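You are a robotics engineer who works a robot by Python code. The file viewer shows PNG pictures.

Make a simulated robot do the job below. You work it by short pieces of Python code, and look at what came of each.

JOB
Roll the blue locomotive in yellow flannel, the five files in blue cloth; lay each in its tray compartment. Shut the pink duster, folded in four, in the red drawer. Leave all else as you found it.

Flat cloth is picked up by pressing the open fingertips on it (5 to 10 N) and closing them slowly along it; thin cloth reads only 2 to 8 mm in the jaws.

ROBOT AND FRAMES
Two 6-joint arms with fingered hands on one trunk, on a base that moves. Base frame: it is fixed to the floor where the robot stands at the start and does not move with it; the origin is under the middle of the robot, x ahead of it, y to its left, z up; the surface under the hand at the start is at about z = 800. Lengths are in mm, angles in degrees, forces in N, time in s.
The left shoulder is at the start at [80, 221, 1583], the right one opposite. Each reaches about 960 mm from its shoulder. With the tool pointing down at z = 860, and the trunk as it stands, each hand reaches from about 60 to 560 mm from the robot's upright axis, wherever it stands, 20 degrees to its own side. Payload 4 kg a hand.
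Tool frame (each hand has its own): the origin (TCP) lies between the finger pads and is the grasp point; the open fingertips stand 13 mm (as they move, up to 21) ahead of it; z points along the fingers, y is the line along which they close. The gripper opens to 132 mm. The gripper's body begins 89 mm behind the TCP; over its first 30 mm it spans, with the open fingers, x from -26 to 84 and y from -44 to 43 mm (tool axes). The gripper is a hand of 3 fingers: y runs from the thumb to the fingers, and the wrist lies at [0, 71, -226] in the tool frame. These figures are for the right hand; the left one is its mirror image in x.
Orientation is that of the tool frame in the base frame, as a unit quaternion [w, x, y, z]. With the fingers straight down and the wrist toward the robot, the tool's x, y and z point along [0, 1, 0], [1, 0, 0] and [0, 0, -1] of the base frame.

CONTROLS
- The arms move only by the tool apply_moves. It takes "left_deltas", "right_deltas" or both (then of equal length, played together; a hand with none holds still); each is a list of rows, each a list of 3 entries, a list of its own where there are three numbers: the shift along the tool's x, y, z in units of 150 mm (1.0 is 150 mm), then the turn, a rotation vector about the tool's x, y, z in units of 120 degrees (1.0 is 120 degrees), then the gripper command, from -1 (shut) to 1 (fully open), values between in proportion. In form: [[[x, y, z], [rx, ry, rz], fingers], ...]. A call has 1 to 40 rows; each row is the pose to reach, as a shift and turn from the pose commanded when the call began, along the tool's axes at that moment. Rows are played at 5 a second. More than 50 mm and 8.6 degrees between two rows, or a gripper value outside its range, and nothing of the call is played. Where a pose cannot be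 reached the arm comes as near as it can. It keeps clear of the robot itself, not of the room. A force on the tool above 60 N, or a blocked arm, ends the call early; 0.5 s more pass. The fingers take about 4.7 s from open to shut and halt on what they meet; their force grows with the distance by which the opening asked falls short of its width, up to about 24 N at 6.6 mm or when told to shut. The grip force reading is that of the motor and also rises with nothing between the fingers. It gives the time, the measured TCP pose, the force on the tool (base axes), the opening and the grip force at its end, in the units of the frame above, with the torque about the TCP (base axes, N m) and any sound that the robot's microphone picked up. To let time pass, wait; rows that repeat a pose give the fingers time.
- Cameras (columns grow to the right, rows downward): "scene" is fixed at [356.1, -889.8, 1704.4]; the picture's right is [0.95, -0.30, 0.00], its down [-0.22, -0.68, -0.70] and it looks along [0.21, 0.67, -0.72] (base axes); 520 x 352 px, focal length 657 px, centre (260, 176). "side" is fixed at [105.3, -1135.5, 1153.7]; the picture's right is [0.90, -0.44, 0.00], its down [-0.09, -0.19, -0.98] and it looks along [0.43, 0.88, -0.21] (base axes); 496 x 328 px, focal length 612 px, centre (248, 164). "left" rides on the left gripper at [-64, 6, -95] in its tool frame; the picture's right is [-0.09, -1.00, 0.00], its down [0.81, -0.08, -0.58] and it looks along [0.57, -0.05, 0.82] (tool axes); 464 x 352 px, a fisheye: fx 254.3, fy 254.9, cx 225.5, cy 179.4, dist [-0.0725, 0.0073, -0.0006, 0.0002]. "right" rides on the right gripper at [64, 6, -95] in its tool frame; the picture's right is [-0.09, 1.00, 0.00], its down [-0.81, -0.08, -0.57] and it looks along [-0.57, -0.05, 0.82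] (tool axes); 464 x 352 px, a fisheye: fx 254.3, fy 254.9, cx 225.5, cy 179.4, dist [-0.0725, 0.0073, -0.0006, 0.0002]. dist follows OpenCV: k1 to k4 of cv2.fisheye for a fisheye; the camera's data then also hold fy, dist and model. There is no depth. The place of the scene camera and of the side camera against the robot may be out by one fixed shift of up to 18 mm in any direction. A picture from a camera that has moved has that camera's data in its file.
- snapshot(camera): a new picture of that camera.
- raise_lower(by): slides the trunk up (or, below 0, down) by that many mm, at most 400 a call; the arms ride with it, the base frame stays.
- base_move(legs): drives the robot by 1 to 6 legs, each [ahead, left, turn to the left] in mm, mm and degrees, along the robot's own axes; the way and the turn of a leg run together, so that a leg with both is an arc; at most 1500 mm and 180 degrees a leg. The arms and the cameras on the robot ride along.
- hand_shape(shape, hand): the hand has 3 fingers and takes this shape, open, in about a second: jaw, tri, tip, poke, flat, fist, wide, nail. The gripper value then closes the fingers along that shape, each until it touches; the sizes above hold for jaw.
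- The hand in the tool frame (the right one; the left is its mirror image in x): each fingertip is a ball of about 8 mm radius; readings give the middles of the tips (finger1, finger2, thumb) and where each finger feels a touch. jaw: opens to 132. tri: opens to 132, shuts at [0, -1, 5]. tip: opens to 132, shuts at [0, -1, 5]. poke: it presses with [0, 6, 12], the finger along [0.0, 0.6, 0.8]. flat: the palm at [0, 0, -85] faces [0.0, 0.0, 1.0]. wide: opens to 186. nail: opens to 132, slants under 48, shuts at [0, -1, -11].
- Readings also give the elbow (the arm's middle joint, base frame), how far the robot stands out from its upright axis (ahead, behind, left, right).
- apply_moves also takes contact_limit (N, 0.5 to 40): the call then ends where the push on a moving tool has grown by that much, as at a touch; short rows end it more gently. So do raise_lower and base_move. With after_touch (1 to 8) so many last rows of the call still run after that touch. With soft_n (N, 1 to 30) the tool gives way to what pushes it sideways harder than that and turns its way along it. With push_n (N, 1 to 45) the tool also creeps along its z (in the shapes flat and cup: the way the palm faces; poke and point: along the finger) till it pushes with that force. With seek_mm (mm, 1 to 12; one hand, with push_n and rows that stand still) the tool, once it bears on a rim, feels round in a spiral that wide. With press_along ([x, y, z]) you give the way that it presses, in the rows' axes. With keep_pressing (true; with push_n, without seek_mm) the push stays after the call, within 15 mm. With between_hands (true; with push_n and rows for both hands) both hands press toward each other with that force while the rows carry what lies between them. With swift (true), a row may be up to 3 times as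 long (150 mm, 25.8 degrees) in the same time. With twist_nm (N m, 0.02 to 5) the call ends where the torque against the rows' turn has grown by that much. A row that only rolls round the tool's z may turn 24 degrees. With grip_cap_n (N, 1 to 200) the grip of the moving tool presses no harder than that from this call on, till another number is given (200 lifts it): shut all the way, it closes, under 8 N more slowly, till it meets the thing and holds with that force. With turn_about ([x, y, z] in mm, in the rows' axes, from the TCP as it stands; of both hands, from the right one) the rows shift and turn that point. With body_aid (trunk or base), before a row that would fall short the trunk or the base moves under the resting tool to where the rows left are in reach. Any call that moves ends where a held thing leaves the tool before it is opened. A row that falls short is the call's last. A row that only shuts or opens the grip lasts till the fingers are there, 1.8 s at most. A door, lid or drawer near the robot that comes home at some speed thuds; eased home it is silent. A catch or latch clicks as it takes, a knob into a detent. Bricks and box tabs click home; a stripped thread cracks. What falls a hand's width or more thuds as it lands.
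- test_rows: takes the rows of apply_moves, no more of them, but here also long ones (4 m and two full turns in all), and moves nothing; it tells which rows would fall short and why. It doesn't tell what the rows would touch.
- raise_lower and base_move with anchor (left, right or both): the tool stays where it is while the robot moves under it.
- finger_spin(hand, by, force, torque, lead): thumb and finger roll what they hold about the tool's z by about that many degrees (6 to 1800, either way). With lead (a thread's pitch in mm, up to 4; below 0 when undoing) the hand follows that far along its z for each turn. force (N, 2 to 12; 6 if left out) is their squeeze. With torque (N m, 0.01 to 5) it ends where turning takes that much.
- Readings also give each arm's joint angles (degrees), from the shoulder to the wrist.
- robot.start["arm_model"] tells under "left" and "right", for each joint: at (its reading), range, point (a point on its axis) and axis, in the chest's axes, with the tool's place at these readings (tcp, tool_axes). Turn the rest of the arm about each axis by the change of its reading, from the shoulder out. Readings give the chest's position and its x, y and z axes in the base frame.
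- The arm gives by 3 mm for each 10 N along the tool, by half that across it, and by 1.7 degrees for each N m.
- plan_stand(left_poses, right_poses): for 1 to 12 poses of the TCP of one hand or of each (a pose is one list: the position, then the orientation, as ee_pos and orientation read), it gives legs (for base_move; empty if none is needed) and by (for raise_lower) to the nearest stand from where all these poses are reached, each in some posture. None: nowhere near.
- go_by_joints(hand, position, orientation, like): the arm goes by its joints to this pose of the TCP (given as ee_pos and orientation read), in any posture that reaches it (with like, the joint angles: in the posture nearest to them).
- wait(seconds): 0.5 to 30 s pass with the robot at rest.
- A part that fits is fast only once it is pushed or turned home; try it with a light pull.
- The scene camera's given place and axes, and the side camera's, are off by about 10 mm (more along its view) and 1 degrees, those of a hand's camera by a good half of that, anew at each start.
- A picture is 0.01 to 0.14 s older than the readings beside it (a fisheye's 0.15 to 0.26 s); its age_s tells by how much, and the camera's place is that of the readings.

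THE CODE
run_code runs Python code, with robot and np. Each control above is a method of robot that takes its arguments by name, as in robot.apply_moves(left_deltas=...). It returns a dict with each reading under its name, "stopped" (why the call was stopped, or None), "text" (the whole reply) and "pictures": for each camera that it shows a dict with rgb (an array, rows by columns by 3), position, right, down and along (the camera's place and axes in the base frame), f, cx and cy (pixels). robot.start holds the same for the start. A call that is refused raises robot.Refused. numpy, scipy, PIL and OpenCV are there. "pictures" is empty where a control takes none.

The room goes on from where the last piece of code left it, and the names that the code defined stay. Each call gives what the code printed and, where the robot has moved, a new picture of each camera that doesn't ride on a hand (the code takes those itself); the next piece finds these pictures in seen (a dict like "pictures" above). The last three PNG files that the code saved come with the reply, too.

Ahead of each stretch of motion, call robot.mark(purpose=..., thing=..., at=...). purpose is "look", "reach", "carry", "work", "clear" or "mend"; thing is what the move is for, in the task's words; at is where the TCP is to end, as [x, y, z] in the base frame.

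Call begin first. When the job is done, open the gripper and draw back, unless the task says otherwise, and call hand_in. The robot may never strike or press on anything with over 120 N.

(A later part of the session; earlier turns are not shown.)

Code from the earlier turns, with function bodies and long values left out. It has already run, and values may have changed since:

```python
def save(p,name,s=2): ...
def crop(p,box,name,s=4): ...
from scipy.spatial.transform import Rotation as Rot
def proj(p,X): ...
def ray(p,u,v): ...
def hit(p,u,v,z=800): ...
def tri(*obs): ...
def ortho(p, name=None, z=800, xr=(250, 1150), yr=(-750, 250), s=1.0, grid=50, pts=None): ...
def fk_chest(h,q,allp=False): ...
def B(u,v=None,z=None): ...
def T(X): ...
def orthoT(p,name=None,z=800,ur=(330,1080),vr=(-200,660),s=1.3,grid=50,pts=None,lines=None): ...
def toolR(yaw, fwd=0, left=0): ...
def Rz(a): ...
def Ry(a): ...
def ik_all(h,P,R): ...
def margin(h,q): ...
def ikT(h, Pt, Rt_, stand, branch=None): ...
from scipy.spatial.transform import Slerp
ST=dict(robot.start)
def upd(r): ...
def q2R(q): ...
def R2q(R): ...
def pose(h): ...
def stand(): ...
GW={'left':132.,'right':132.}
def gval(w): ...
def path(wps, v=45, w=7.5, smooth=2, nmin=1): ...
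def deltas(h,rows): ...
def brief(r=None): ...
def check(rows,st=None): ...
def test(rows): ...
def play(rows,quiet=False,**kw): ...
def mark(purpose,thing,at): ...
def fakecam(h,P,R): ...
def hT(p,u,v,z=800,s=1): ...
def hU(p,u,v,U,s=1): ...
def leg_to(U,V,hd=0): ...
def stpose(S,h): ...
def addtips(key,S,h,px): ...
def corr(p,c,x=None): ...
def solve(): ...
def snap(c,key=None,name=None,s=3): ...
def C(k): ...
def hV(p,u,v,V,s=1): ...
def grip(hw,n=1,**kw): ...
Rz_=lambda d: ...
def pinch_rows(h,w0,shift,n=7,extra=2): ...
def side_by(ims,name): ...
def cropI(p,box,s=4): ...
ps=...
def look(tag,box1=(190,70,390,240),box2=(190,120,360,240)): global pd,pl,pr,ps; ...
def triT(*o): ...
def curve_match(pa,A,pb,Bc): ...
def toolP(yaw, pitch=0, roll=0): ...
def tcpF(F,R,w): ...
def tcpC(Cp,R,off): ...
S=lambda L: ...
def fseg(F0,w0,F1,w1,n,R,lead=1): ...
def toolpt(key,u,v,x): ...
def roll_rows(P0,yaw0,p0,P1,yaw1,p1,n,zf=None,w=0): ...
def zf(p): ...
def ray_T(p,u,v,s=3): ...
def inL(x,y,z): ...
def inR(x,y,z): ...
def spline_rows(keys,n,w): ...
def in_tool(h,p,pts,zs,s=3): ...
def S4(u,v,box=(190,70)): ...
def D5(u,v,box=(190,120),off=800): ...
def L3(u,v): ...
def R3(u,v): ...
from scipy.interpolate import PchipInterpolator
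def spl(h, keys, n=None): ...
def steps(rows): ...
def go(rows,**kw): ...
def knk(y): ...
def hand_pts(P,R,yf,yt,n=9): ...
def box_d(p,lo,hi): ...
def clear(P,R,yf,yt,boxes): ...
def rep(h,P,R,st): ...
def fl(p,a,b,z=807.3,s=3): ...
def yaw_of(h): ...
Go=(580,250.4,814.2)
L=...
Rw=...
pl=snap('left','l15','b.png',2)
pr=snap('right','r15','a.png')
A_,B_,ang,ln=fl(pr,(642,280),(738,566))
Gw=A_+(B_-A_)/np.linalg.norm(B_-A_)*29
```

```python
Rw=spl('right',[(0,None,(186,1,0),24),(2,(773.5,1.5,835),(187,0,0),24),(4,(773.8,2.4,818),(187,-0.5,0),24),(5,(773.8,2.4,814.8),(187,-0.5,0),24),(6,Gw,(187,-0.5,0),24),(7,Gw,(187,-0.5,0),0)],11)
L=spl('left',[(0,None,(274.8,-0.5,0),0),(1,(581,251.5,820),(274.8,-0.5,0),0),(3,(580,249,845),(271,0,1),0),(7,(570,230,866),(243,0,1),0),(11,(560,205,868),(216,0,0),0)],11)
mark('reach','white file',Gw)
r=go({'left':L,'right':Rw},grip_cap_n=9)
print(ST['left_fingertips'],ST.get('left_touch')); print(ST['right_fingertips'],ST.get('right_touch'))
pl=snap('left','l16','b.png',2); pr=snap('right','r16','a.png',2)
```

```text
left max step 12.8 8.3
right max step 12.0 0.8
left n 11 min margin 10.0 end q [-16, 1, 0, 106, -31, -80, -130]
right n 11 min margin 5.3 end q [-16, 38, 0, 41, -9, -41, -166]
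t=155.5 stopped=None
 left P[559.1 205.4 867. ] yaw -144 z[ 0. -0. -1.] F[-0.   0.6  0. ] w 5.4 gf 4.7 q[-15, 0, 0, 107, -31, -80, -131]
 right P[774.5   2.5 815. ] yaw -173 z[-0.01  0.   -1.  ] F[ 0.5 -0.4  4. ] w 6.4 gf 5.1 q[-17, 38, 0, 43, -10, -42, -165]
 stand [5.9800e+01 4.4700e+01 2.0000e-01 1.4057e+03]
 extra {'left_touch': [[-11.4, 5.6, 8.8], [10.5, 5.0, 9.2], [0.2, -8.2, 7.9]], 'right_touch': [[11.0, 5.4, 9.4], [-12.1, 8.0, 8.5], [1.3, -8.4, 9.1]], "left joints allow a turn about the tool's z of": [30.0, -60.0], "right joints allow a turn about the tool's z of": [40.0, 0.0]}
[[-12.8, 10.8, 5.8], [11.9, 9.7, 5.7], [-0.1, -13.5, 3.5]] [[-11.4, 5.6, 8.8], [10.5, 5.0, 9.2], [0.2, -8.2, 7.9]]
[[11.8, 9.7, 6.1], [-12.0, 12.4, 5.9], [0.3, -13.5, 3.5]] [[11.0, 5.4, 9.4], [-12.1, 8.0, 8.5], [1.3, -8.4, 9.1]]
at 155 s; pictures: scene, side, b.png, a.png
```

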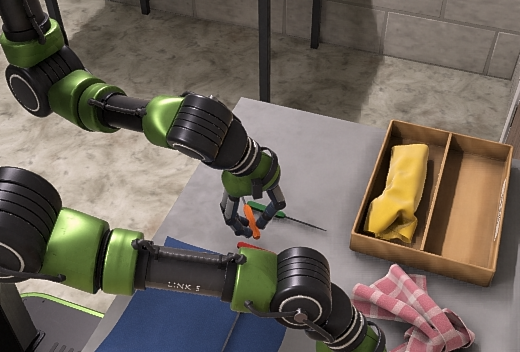

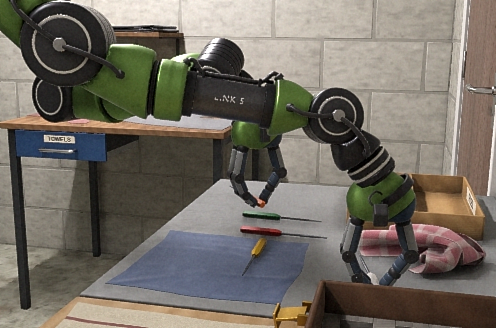

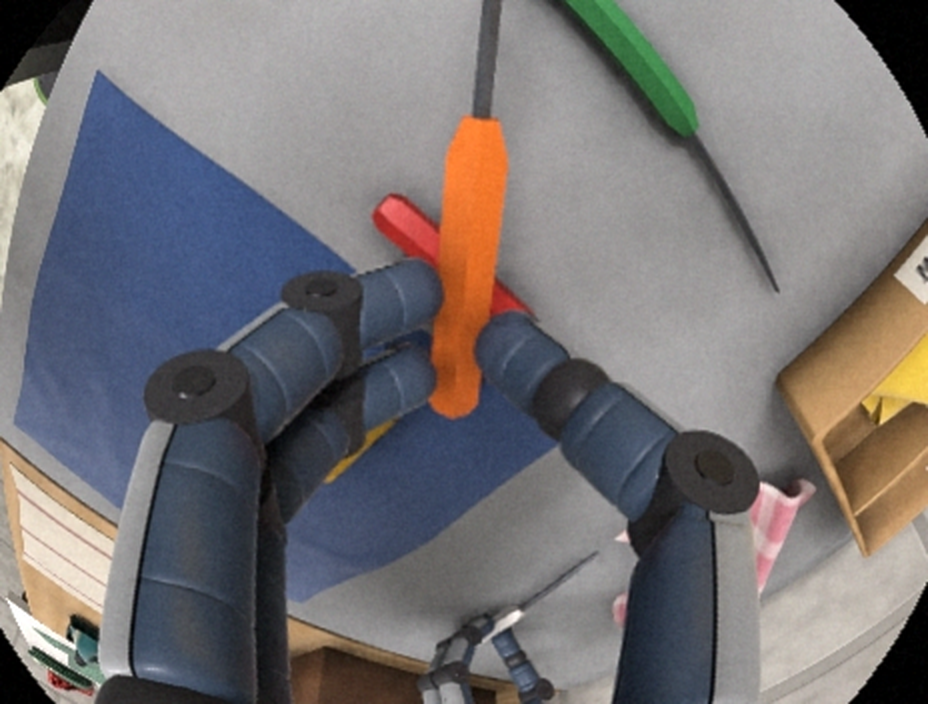

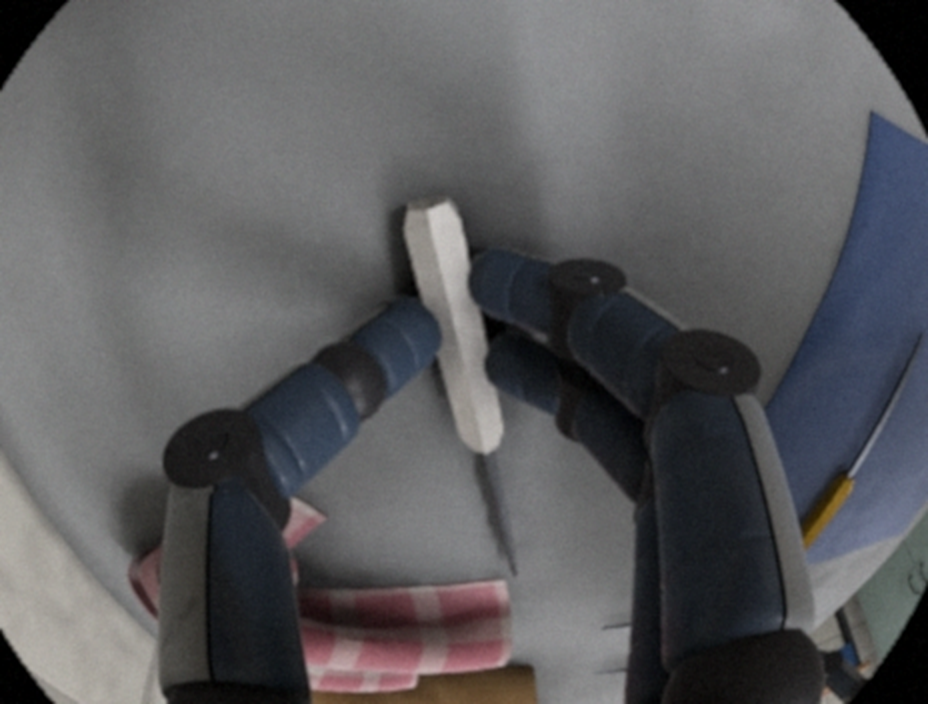

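```python
def tool_pt(h,p,u,v,zz,s):
    P,R=pose(h); c,d=ray_T(p,u,v,s); ct=R.T@(c-P); dt=R.T@d; return ct+(zz-ct[2])/dt[2]*dt
def place_pose(bt,nk,butt,direc,z):
    d=nk-bt; R=toolP(180,0); w=R@d; a0=np.degrees(np.arctan2(w[1],w[0])); yaw=180+((direc-a0+180)%360-180)
    R=toolP(yaw,0); P=np.array([butt[0],butt[1],0.])-R@bt; P[2]=z; return P,yaw
wb,wn=tool_pt('right',pr,429,203,8,2),tool_pt('right',pr,484,452,8,2); print(wb,wn,tool_pt('right',pr,516,575,13,2))
ob,on=tool_pt('left',pl,454,415,8,2),tool_pt('left',pl,479,120,8,2); print(ob,on)
Pw,yw=place_pose(wb,wn,(570.5,-42),90.7,816.2); Po,yo=place_pose(ob,on,(535.5,-44),90.5,816.2); print(Pw,yw,Po,yo)
Rw=spl('right',[(0,None,(187,-0.5,0),0),(1,(774,2.5,820),(187,-0.5,0),0),(3,(750,0,843),(185,0,0),0),(7,(630,-10,848),(yw+3,0,0),0),(10,Pw+[2,0,16],(yw,0,0),0),(12,Pw+[0,0,2],(yw,0,0),0),(13,Pw,(yw,0,0),0),(14,Pw,(yw,0,0),0)])
mark('carry','white file',Pw)
r=go({'right':Rw}); print(ST['right_fingertips'],ST.get('right_touch'))
pr=snap('right','r17','a.png',2)
print(fl(pr,(429,203),(484,452),808.3,2))
```

```text
[30.36637085 -3.81384127  8.        ] [-45.98686626   3.58432824   8.        ] [-130.66048589   13.80667018   13.        ]
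[25.92916881 -4.48176778  8.        ] [-50.40291868  -2.28814362   8.        ]
[569.25885447 -11.42024491 816.2       ] 175.16565999142205 [531.53776449 -17.9863742  816.2       ] 178.85389247774958
right max step 34.8 1.9
right n 14 min margin 6.1 end q [-25, 3, 0, 95, -21, -63, -146]
t=158.4 stopped=None
 left P[558.9 205.5 867.1] yaw -144 z[ 0.  0. -1.] F[-0.   0.2 -0.2] w 5.4 gf 5.0 q[-15, 0, 0, 107, -31, -80, -131]
 right P[568.4 -12.2 815.9] yaw 175 z[-0.  0. -1.] F[-0.1 -0.3  2.1] w 5.8 gf 5.0 q[-25, 3, 0, 95, -21, -64, -146]
 stand [5.9100e+01 4.4400e+01 2.0000e-01 1.4058e+03]
 extra {'left_touch': [[-12.0, 4.9, 8.1], [10.9, 5.3, 9.5], [-0.2, -8.2, 8.0]], 'right_touch': [[10.5, 5.1, 9.2], [-12.1, 6.4, 9.6], [1.1, -7.4, 8.0]], "right joints allow a turn about the tool's z of": [90.0, -20.0]}
[[11.5, 10.8, 5.9], [-12.0, 12.4, 5.9], [0.3, -13.5, 3.5]] [[10.5, 5.1, 9.2], [-12.1, 6.4, 9.6], [1.1, -7.4, 8.0]]
(array([569.5, -43.1, 808.3]), array([568.4,  33.3, 808.3]), 90.8, 76.4)
at 158 s; pictures: scene, side, a.png
```

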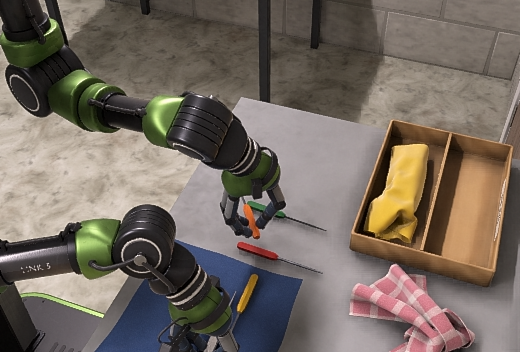

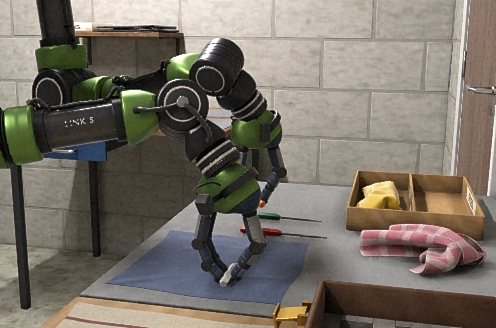

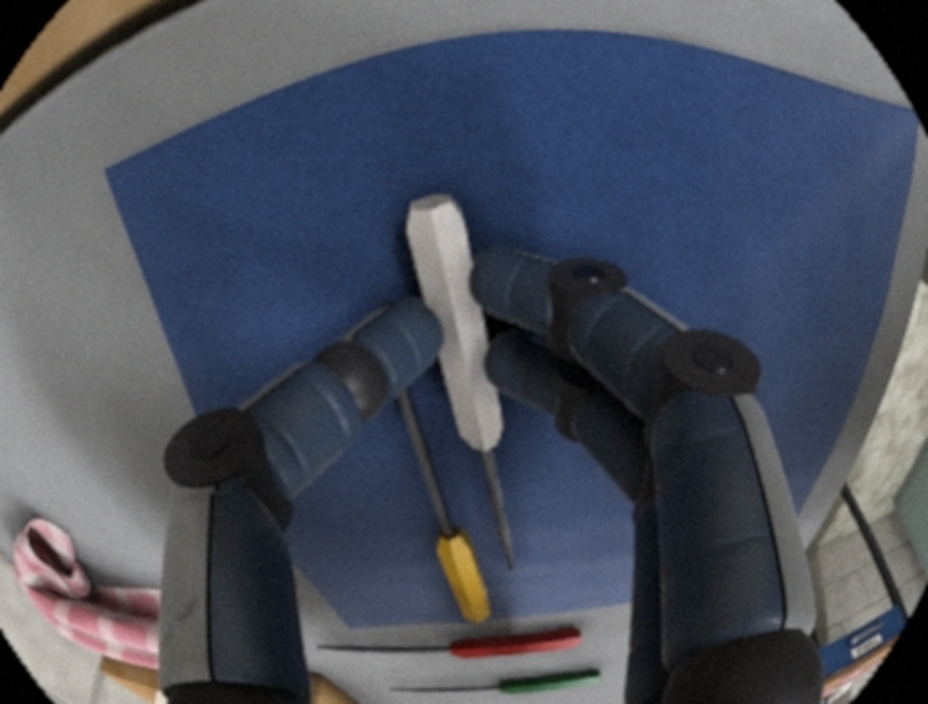

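```python
Pr,Rr=pose('right'); Pq=np.array([569,-11.6,816.3])
Rw=spl('right',[(0,Pq,(yw,0,0),19),(2,Pq,(yw,0,0),19),(3,Pq+[0,0,10],(yw,0,0),19),(4,Pq+[1,-8,32],(yw-2,0,0),19),(7,(585,-130,878),(158,0,0),28),(11,(600,-215,885),(140,0,0),28)],19)
Po[0]=531.0
L=spl('left',[(0,None,(216,0,0),0),(4,(558,200,867),(214,0,0),0),(8,(546,125,864),(196,0,0),0),(12,(534,12,852),(yo+2,0,0),0),(15,Po+[0,1,16],(yo,0,0),0),(17,Po+[0,0,2],(yo,0,0),0),(18,Po,(yo,0,0),0)],19)
mark('carry','orange file',Po)
r=go({'left':L,'right':Rw}); print(ST['left_fingertips'],ST.get('left_touch'))
pl=snap('left','l18','b.png',2); pr=snap('right','r18','a.png',2)
```

```text
left max step 33.3 5.6
right max step 46.0 5.6
left n 19 min margin 31.5 end q [-41, 8, 0, 89, -27, -66, -136]
right n 19 min margin 24.0 end q [-1, 6, 0, 103, -26, -77, -141]
t=162.8 stopped=None
 left P[531.  -19.3 817. ] yaw 179 z[-0. -0. -1.] F[-0.4  0.5  0.6] w 5.1 gf 4.8 q[-41, 7, 0, 90, -26, -67, -136]
 right P[ 600.4 -215.1  884.8] yaw 140 z[ 0.  0. -1.] F[0.2 0.  0. ] w 25.6 gf 0.0 q[-1, 5, 0, 104, -25, -78, -140]
 stand [5.9300e+01 4.3300e+01 2.0000e-01 1.4057e+03]
 extra {'left_touch': [[-12.2, 5.1, 8.5], [11.5, 4.3, 9.8], [0.2, -7.6, 8.4]], "left joints allow a turn about the tool's z of": [20.0, -90.0], "right joints allow a turn about the tool's z of": [60.0, -20.0]}
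[[-12.3, 9.8, 6.2], [11.9, 9.7, 5.7], [-0.4, -13.4, 4.1]] [[-12.2, 5.1, 8.5], [11.5, 4.3, 9.8], [0.2, -7.6, 8.4]]
at 163 s; pictures: scene, side, b.png, a.png
```

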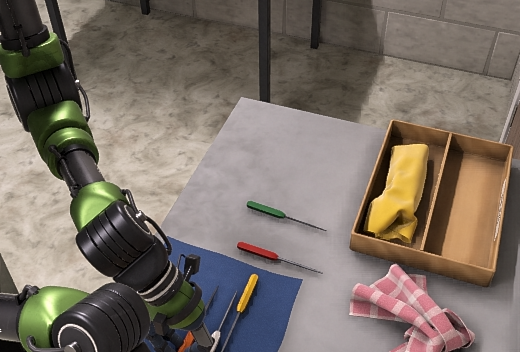

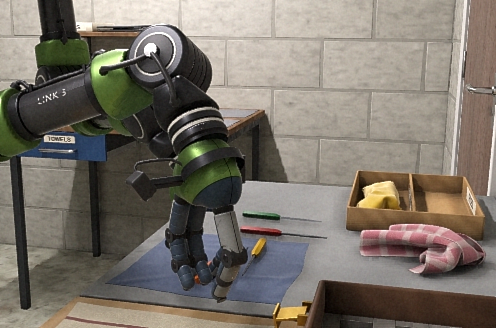

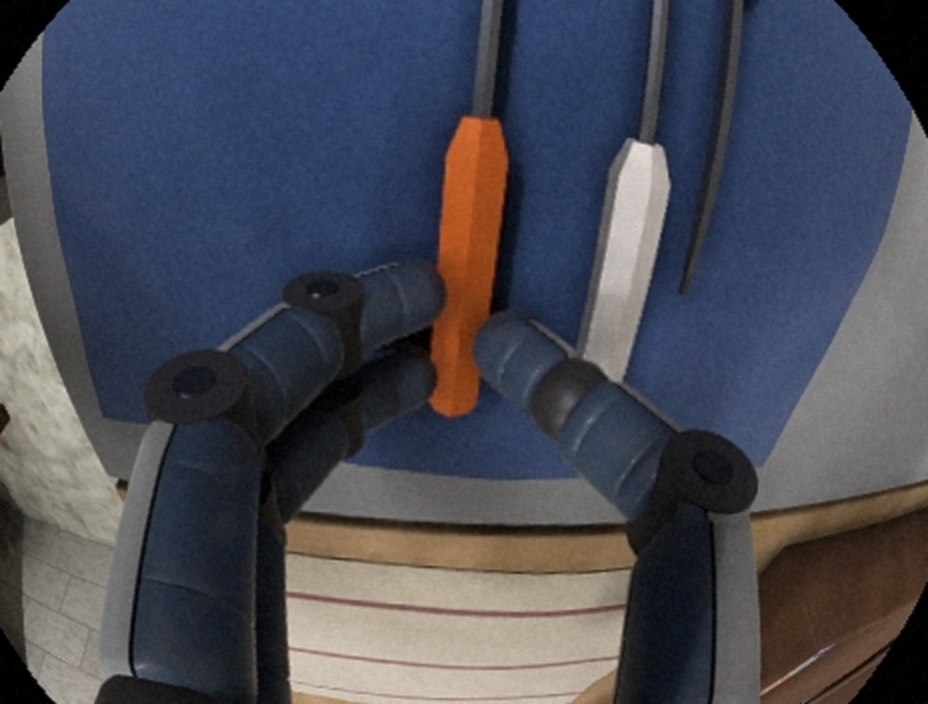

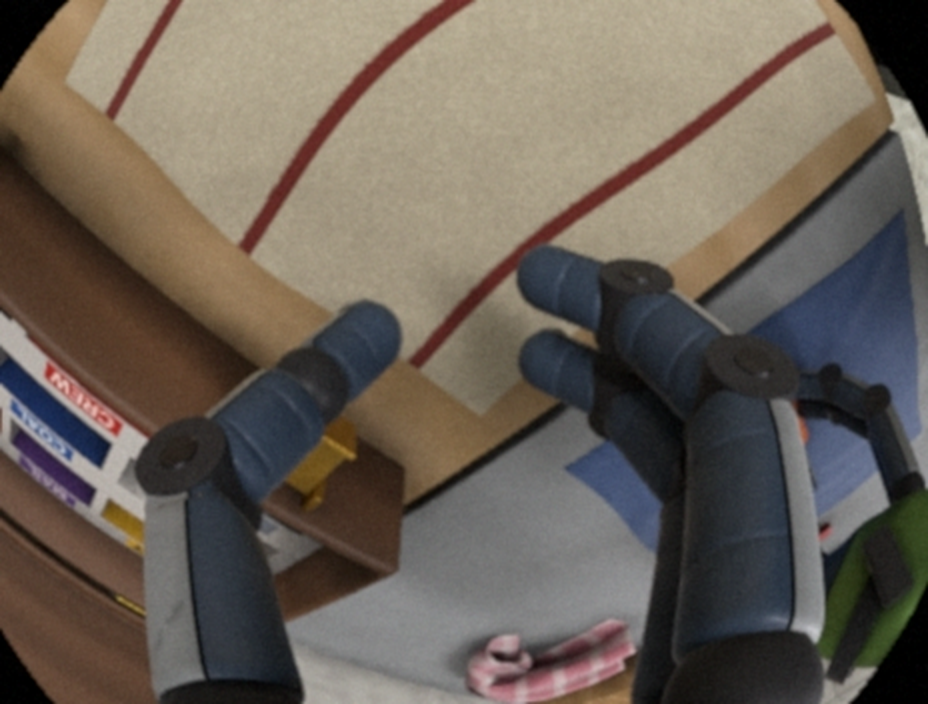

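```python
Pq=np.array([531,-18.5,816.3]); Gr_=np.array([555,199.6,814.6])
L=spl('left',[(0,Pq,(yo,0,0),19),(2,Pq,(yo,0,0),19),(3,Pq+[0,0,10],(yo,0,0),19),(4,Pq+[0,6,27],(yo+4,0,0),19),(9,(543,100,858),(222,0,0),23),(13,(554,190,850),(254,0,0),23),(15,(555,199.5,832),(265,-0.5,0),23),(17,(555,199.6,816.5),(266.7,-0.5,0),23),(18,Gr_,(266.7,-0.5,0),23),(19,Gr_,(266.7,-0.5,0),0)],23)
mark('reach','red file',Gr_)
r=go({'left':L}); print(ST['left_fingertips'],ST.get('left_touch'))
pl=snap('left','l19','b.png',2)
```

```text
left max step 27.5 8.8
left n 23 min margin 9.9 end q [-18, 9, 0, 87, -40, -104, -83]
Traceback (most recent call last):
  File "code93", line 5, in <module>
    r=go({'left':L}); print(ST['left_fingertips'],ST.get('left_touch'))
  File "code71", line 20, in go
    return play(rows,**kw)
  File "code6", line 66, in play
    r=upd(robot.apply_moves(**a,**kw))
          ~~~~~~~~~~~~~~~~~^^^^^^^^^^
Refused: row 8 steps farther than a row can; nothing moved
at 163 s; pictures: scene, side
```

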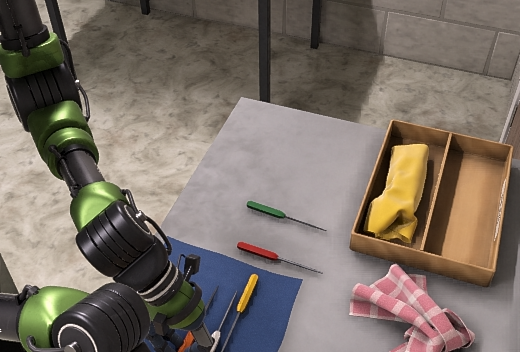

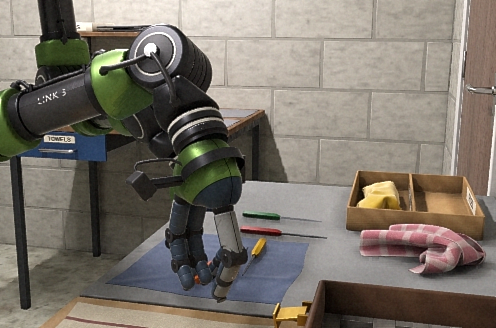

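```python
L=spl('left',[(0,Pq,(yo,0,0),19),(2,Pq,(yo,0,0),19),(3,Pq+[0,0,10],(yo+1,0,0),19),(4,Pq+[0,6,27],(yo+7,0,0),19),(9,(543,100,858),(223,0,0),23),(13,(554,190,850),(254,0,0),23),(15,(555,199.5,832),(265,-0.5,0),23),(17,(555,199.6,816.5),(266.7,-0.5,0),23),(18,Gr_,(266.7,-0.5,0),23),(19,Gr_,(266.7,-0.5,0),0)],23)
r=go({'left':L}); print(ST['left_fingertips'],ST.get('left_touch'))
pl=snap('left','l19','b.png',2)
```

```text
left max step 27.5 8.2
left n 23 min margin 9.9 end q [-18, 9, 0, 87, -40, -104, -83]
t=168.4 stopped=None
 left P[554.6 199.6 814.8] yaw -93 z[-0.   -0.01 -1.  ] F[-0.3 -0.1  1.8] w 7.7 gf 5.0 q[-18, 8, 0, 89, -40, -104, -83]
 right P[ 600.8 -214.5  885. ] yaw 140 z[ 0.  0. -1.] F[-0.1  0.1  0.3] w 25.6 gf 0.0 q[-1, 5, 0, 104, -26, -78, -140]
 stand [5.9400e+01 4.3700e+01 2.0000e-01 1.4057e+03]
 extra {'left_mean force': [-0.32, 0.25, 1.78], 'left_touch': [[-10.8, 5.7, 9.0], [11.9, 6.3, 8.4], [0.0, -6.9, 7.8]], 'right_mean force': [-0.04, 0.0, 0.3], "left joints allow a turn about the tool's z of": [90.0, -20.0]}
[[-12.6, 10.4, 5.1], [12.1, 12.1, 5.5], [-0.4, -13.4, 4.1]] [[-10.8, 5.7, 9.0], [11.9, 6.3, 8.4], [0.0, -6.9, 7.8]]
at 168 s; pictures: scene, side, b.png
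```

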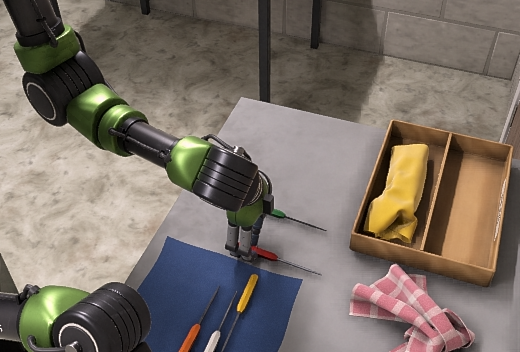

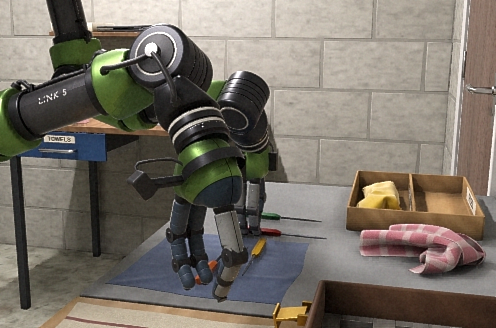

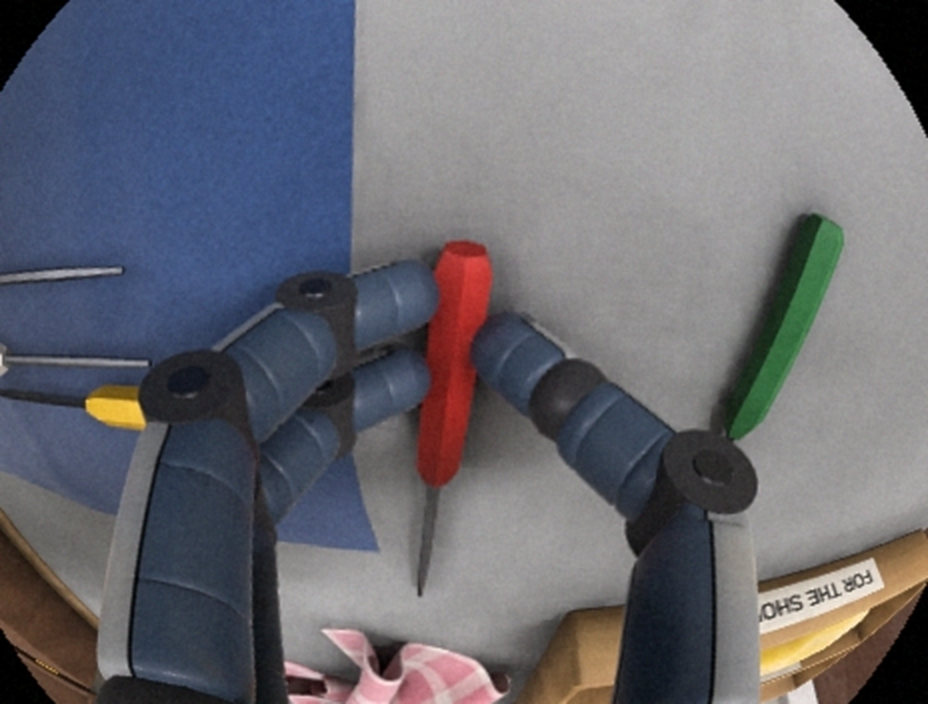

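```python
rb,rn=tool_pt('left',pl,466,247,8,2),tool_pt('left',pl,435,485,8,2); print(rb,rn,tool_pt('left',pl,420,596,13,2))
print('orange tip',hT(pl,123,270,803,2),'white tip',hT(pl,149,364,803,2),'FL',hT(pl,379,550,801,2))
print('green',fl(pl,(826,222),(740,436),807.3,2))
ps=snap('scene','s19')
orthoT(ps,'a.png',z=805,ur=(390,680),vr=(-90,200),s=3.5,grid=20)
```

```text
[-21.324688    -2.48048942   8.        ] [56.34269077 -1.28255856  8.        ] [ 1.43150007e+02 -2.98773763e-02  1.30000000e+01]
orange tip [539.9 109.2 803. ] white tip [572.1 108.6 803. ] FL [660.3 176.  801. ]
green (array([514.5, 297. , 807.3]), array([588.8, 294.9, 807.3]), -1.6, 74.3)
at 168 s; pictures: a.png
```

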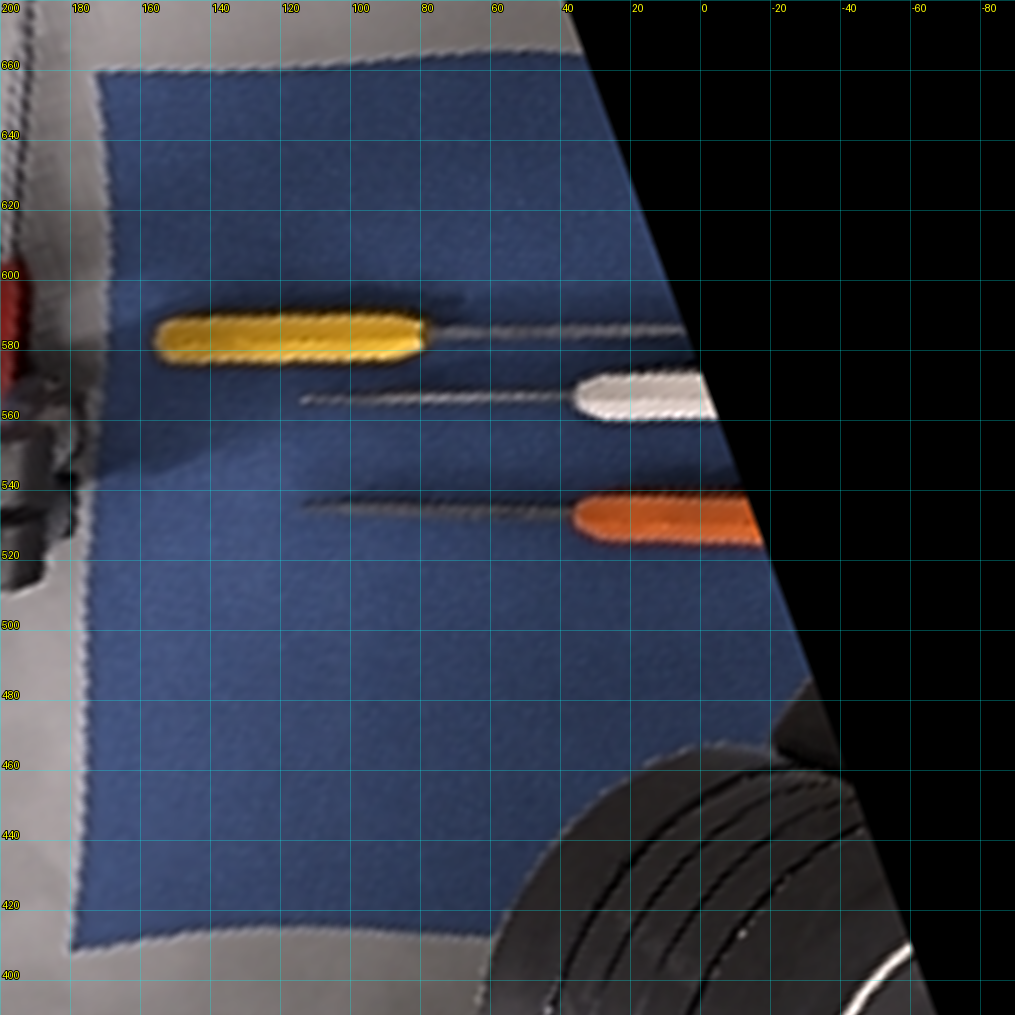

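```python
Pd,yd=place_pose(rb,rn,(551.5,152),-90.3,816.4); print(Pd,yd)
L=spl('left',[(0,None,(266.7,-0.5,0),0),(1,(554.6,199.6,821),(266.7,-0.5,0),0),(2,(554.5,198,834),(263,0,0),0),(4,(554,188,848),(248,0,0),0),(8,(552,158,850),(216,0,0),0),(12,Pd+[0,2,22],(yd+5,0,0),0),(14,Pd+[0,0,8],(yd,0,0),0),(16,Pd,(yd,0,0),0)],17)
mark('carry','red file',Pd)
r=go({'left':L}); print(ST['left_fingertips'],ST.get('left_touch'))
pl=snap('left','l20','b.png',2)
if r and not r['stopped'] and ST['left_finger_force']>3:
    Gg=np.array([539,295.2,814.6])
    L=spl('left',[(0,Pd,(yd,0,0),19),(2,Pd,(yd,0,0),19),(3,Pd+[0,0,10],(yd+1,0,0),19),(4,Pd+[0,5,27],(yd+7,0,0),19),(9,(544,220,856),(224,0,0),24),(13,(539,287,848),(255,0,0),24),(15,(539,295,832),(265.5,-0.5,0),24),(17,(539,295.2,816.5),(267,-0.5,0),24),(18,Gg,(267,-0.5,0),24),(19,Gg,(267,-0.5,0),0)],23)
    mark('reach','green file',Gg)
    r=go({'left':L}); print(ST['left_fingertips'],ST.get('left_touch'))
    pl=snap('left','l21','a.png',2)
```

```text
[549.23686266 130.65115096 816.4       ] 180.58365207599928
left max step 13.1 8.9
left n 17 min margin 10.2 end q [-22, -2, 0, 100, -16, -61, -155]
Traceback (most recent call last):
  File "code96", line 5, in <module>
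    r=go({'left':L}); print(ST['left_fingertips'],ST.get('left_touch'))
  File "code71", line 20, in go
    return play(rows,**kw)
  File "code6", line 66, in play
    r=upd(robot.apply_moves(**a,**kw))
          ~~~~~~~~~~~~~~~~~^^^^^^^^^^
Refused: row 10 steps farther than a row can; nothing moved
at 168 s; pictures: scene, side
```

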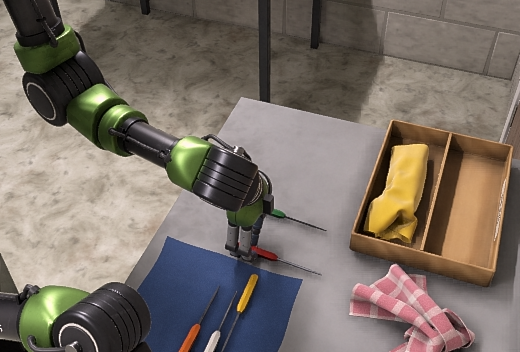

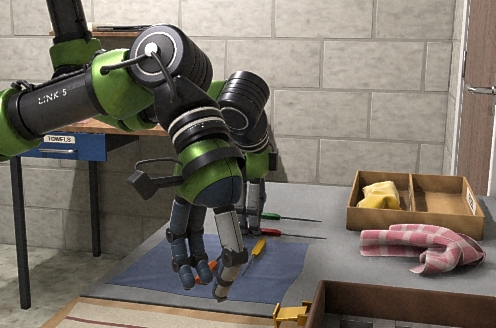

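```python
def maxstep(rows):
    a=b=0
    for h in rows:
        s=[(*pose(h),0)]+rows[h]
        a=max(a,max(np.linalg.norm(x[0]-y[0]) for x,y in zip(s,s[1:]))); b=max(b,max(np.degrees(Rot.from_matrix(x[1].T@y[1]).magnitude()) for x,y in zip(s,s[1:])))
    return a,b
def fit(rows):
    n=len(next(iter(rows.values()))); m=n; out=rows
    while True:
        a,b=maxstep(out)
        if a<49 and b<8.45: return out
        m+=1; out={}
        for h in rows:
            s=[(*pose(h),GW[h])]+rows[h]; t=np.arange(n+1); f=PchipInterpolator(t,np.array([x[0] for x in s])); sl=Slerp(t,Rot.from_matrix([x[1] for x in s]))
            out[h]=[(f(u),sl(u).as_matrix(),s[int(np.clip(np.floor(u+1e-6),1,n))][2]) for u in np.linspace(0,n,m+1)[1:]]
def go(rows,**kw):
    rows=fit(rows); steps(rows); check(rows)
    r=robot.test_rows(**{h+'_deltas':deltas(h,rows[h][:40]) for h in rows})
    if 'every row is in reach' not in r['text']: print(r['text']); return None
    return play(rows,**kw)
r=go({'left':L}); print(ST['left_fingertips'],ST.get('left_touch'))
pl=snap('left','l20','b.png',2)
if r and not r['stopped'] and ST['left_finger_force']>3:
    Gg=np.array([539,295.2,814.6])
    L=spl('left',[(0,Pd,(yd,0,0),19),(2,Pd,(yd,0,0),19),(3,Pd+[0,0,10],(yd+1,0,0),19),(4,Pd+[0,5,27],(yd+7,0,0),19),(9,(544,220,856),(224,0,0),24),(13,(539,287,848),(255,0,0),24),(15,(539,295,832),(265.5,-0.5,0),24),(17,(539,295.2,816.5),(267,-0.5,0),24),(18,Gg,(267,-0.5,0),24),(19,Gg,(267,-0.5,0),0)],23)
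    mark('reach','green file',Gg)
    r=go({'left':L}); print(ST['left_fingertips'],ST.get('left_touch'))
    pl=snap('left','l21','a.png',2)
```

```text
left max step 12.2 8.2
left n 18 min margin 10.3 end q [-22, -2, 0, 100, -16, -61, -155]
t=172.3 stopped=None
 left P[549.3 130.8 815.9] yaw -179 z[-0. -0. -1.] F[-0.1  0.4  0.2] w 7.7 gf 5.0 q[-21, -3, 0, 101, -16, -62, -155]
 right P[ 600.7 -214.4  885. ] yaw 140 z[ 0.  0. -1.] F[-0.1 -0.1  0.3] w 25.6 gf 0.0 q[-1, 5, 0, 104, -26, -78, -140]
 stand [5.9200e+01 4.3800e+01 2.0000e-01 1.4057e+03]
 extra {'left_touch': [[-10.8, 5.8, 7.7], [11.1, 6.5, 7.9], [-0.6, -6.8, 7.9]], "left joints allow a turn about the tool's z of": [10.0, -90.0]}
[[-12.6, 10.4, 5.1], [12.1, 12.1, 5.5], [-0.4, -13.4, 4.1]] [[-10.8, 5.8, 7.7], [11.1, 6.5, 7.9], [-0.6, -6.8, 7.9]]
left max step 20.2 8.3
left n 23 min margin 16.5 end q [-6, 3, 0, 94, -40, -97, -93]
t=178.1 stopped=None
 left P[539.4 295.5 815.2] yaw -93 z[-0.   -0.01 -1.  ] F[-0.2  0.4  0.1] w 7.4 gf 5.2 q[-5, 3, 0, 95, -40, -98, -93]
 right P[ 600.8 -214.2  885.1] yaw 140 z[ 0.  0. -1.] F[0.1 0.1 0.3] w 25.6 gf 0.1 q[-1, 5, 0, 104, -26, -78, -140]
 stand [5.9400e+01 4.4100e+01 2.0000e-01 1.4057e+03]
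 extra {'left_mean force': [0.06, 0.32, 0.21], 'left_touch': [[-11.3, 4.9, 7.4], [12.4, 5.8, 8.0], [0.2, -7.5, 8.6]], 'right_mean force': [-0.02, 0.0, 0.33], "left joints allow a turn about the tool's z of": [70.0, -30.0]}
[[-12.6, 10.4, 5.1], [12.1, 12.1, 5.5], [-0.4, -13.4, 4.1]] [[-11.3, 4.9, 7.4], [12.4, 5.8, 8.0], [0.2, -7.5, 8.6]]
at 178 s; pictures: scene, side, b.png, a.png
```

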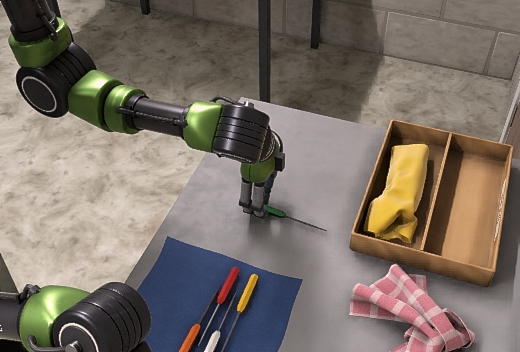

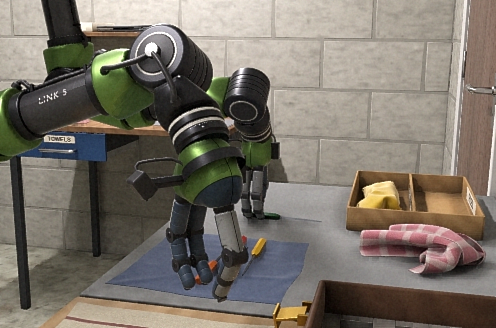

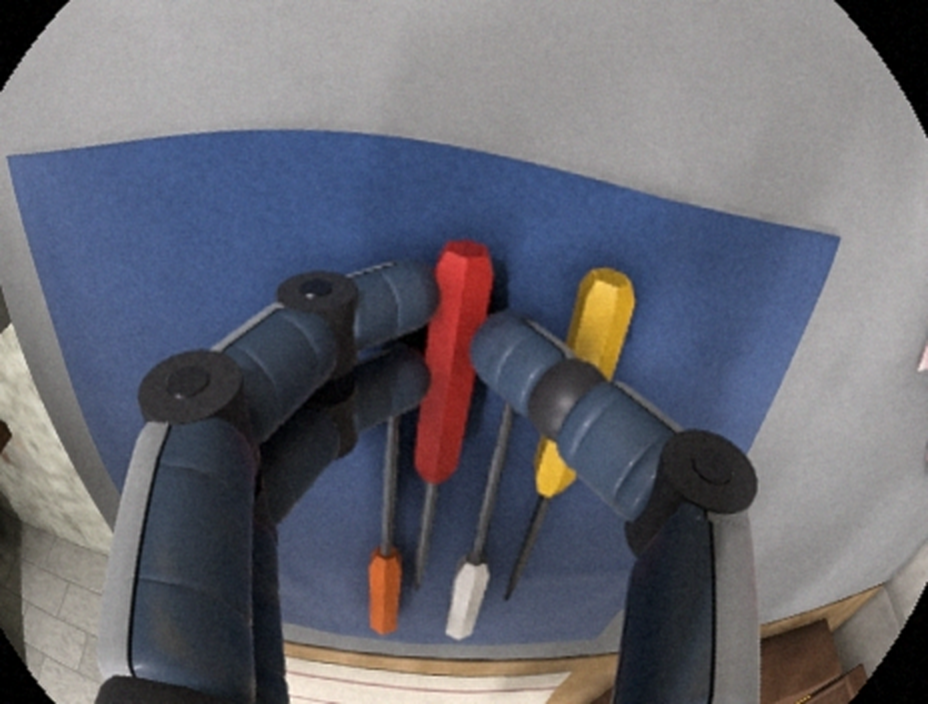

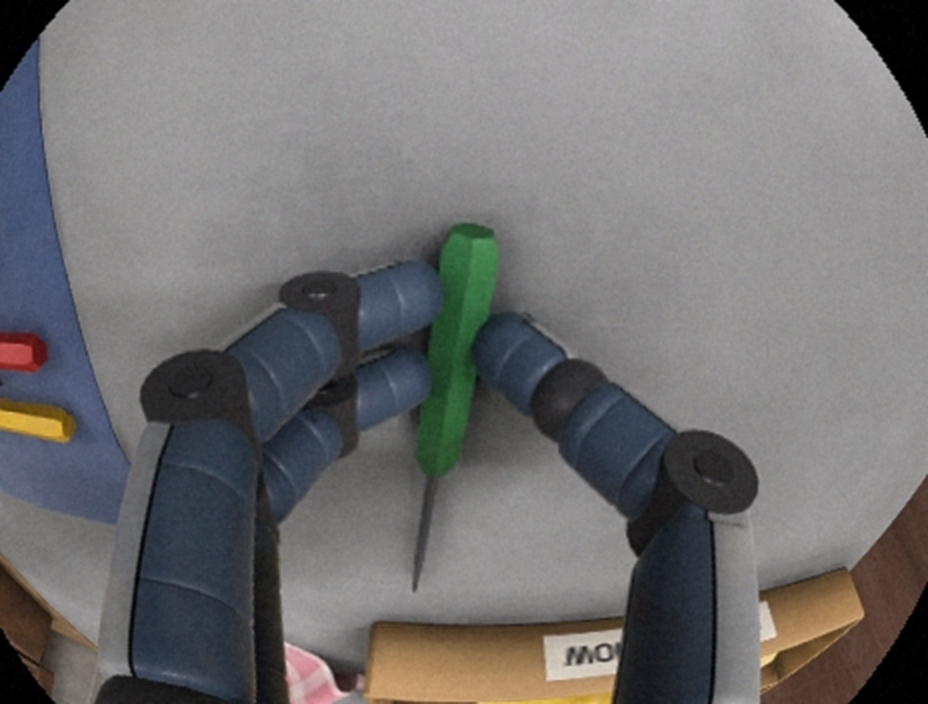

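```python
gb,gn=tool_pt('left',pl,471,231,8,2),tool_pt('left',pl,435,476,8,2); print(gb,gn,tool_pt('left',pl,415,590,13,2))
Pg,yg=place_pose(gb,gn,(518.5,150),-90.8,816.7); print(Pg,yg)
L=spl('left',[(0,None,(267,-0.5,0),0),(1,(539.4,295.4,821),(267,-0.5,0),0),(2,(539,292,834),(263,0,0),0),(4,(535,268,848),(248,0,0),0),(8,(524,190,852),(217,0,0),0),(12,Pg+[0,6,22],(yg+6,0,0),0),(14,Pg+[0,0,8],(yg,0,0),0),(16,Pg,(yg,0,0),0)],17)
mark('carry','green file',Pg)
r=go({'left':L}); print(ST['left_fingertips'],ST.get('left_touch'))
if r and not r['stopped'] and ST['left_finger_force']>3:
    L=spl('left',[(0,Pg,(yg,0,0),19),(2,Pg,(yg,0,0),19),(3,Pg+[0,0,10],(yg,0,0),19),(4,Pg+[5,0,27],(yg,0,0),19),(7,(595,133,850),(181,0,0),31),(10,(629,135,838),(181,-0.5,0),31)],11)
    Rw=spl('right',[(0,None,(140,0,0),28),(2,(602,-205,884),(143,0,0),28),(7,(622,-80,862),(170,0,0),31),(11,(629,-32,838),(179,-0.5,0),31)],11)
    mark('reach','blue cloth, far edge',(629,135,815))
    r=go({'left':L,'right':Rw})
look('s22',(120,150,380,352),(90,170,330,320))
```

```text
[-25.07814685  -2.91720236   8.        ] [52.22338588 -0.7203501   8.        ] [137.73799929   2.63986349  13.        ]
[515.94544312 124.8823218  816.7       ] 180.8278654305117
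left max step 20.4 8.0
left n 18 min margin 17.0 end q [-25, -6, 0, 104, -18, -62, -151]
t=181.9 stopped=None
 left P[515.4 124.5 816.3] yaw -179 z[ 0.   -0.01 -1.  ] F[-0.3  0.3  0. ] w 7.4 gf 4.8 q[-24, -7, 0, 106, -18, -62, -151]
 right P[ 600.8 -214.4  885. ] yaw 140 z[ 0.  0. -1.] F[-0.2 -0.   0.2] w 25.6 gf 0.0 q[-1, 5, 0, 104, -26, -78, -140]
 stand [5.9100e+01 4.3800e+01 2.0000e-01 1.4057e+03]
 extra {'left_touch': [[-11.2, 5.1, 8.2], [11.6, 5.4, 8.5], [0.5, -7.1, 8.0]], "left joints allow a turn about the tool's z of": [10.0, -90.0]}
[[-12.6, 10.4, 5.1], [12.1, 12.1, 5.5], [-0.4, -13.4, 4.1]] [[-11.2, 5.1, 8.2], [11.6, 5.4, 8.5], [0.5, -7.1, 8.0]]
left max step 30.8 0.4
right max step 32.3 6.7
left n 11 min margin 12.4 end q [-17, 10, 0, 90, -13, -62, -160]
right n 11 min margin 14.2 end q [-19, 10, 0, 89, -14, -62, -158]
t=184.5 stopped=None
 left P[629.1 135.2 838.5] yaw -179 z[-0.  0. -1.] F[-0.4 -0.   0.3] w 29.4 gf 0.1 q[-17, 9, 0, 91, -13, -62, -160]
 right P[628.7 -32.1 837. ] yaw 179 z[-0.01 -0.01 -1.  ] F[ 0.2 -0.7  0.6] w 29.1 gf 0.0 q[-20, 10, 0, 90, -15, -63, -157]
 stand [5.9700e+01 4.4300e+01 2.0000e-01 1.4057e+03]
 extra {"left joints allow a turn about the tool's z of": [10.0, -100.0], "right joints allow a turn about the tool's z of": [100.0, -10.0]}
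at 184 s; pictures: scene, side, b.png, a.png
```

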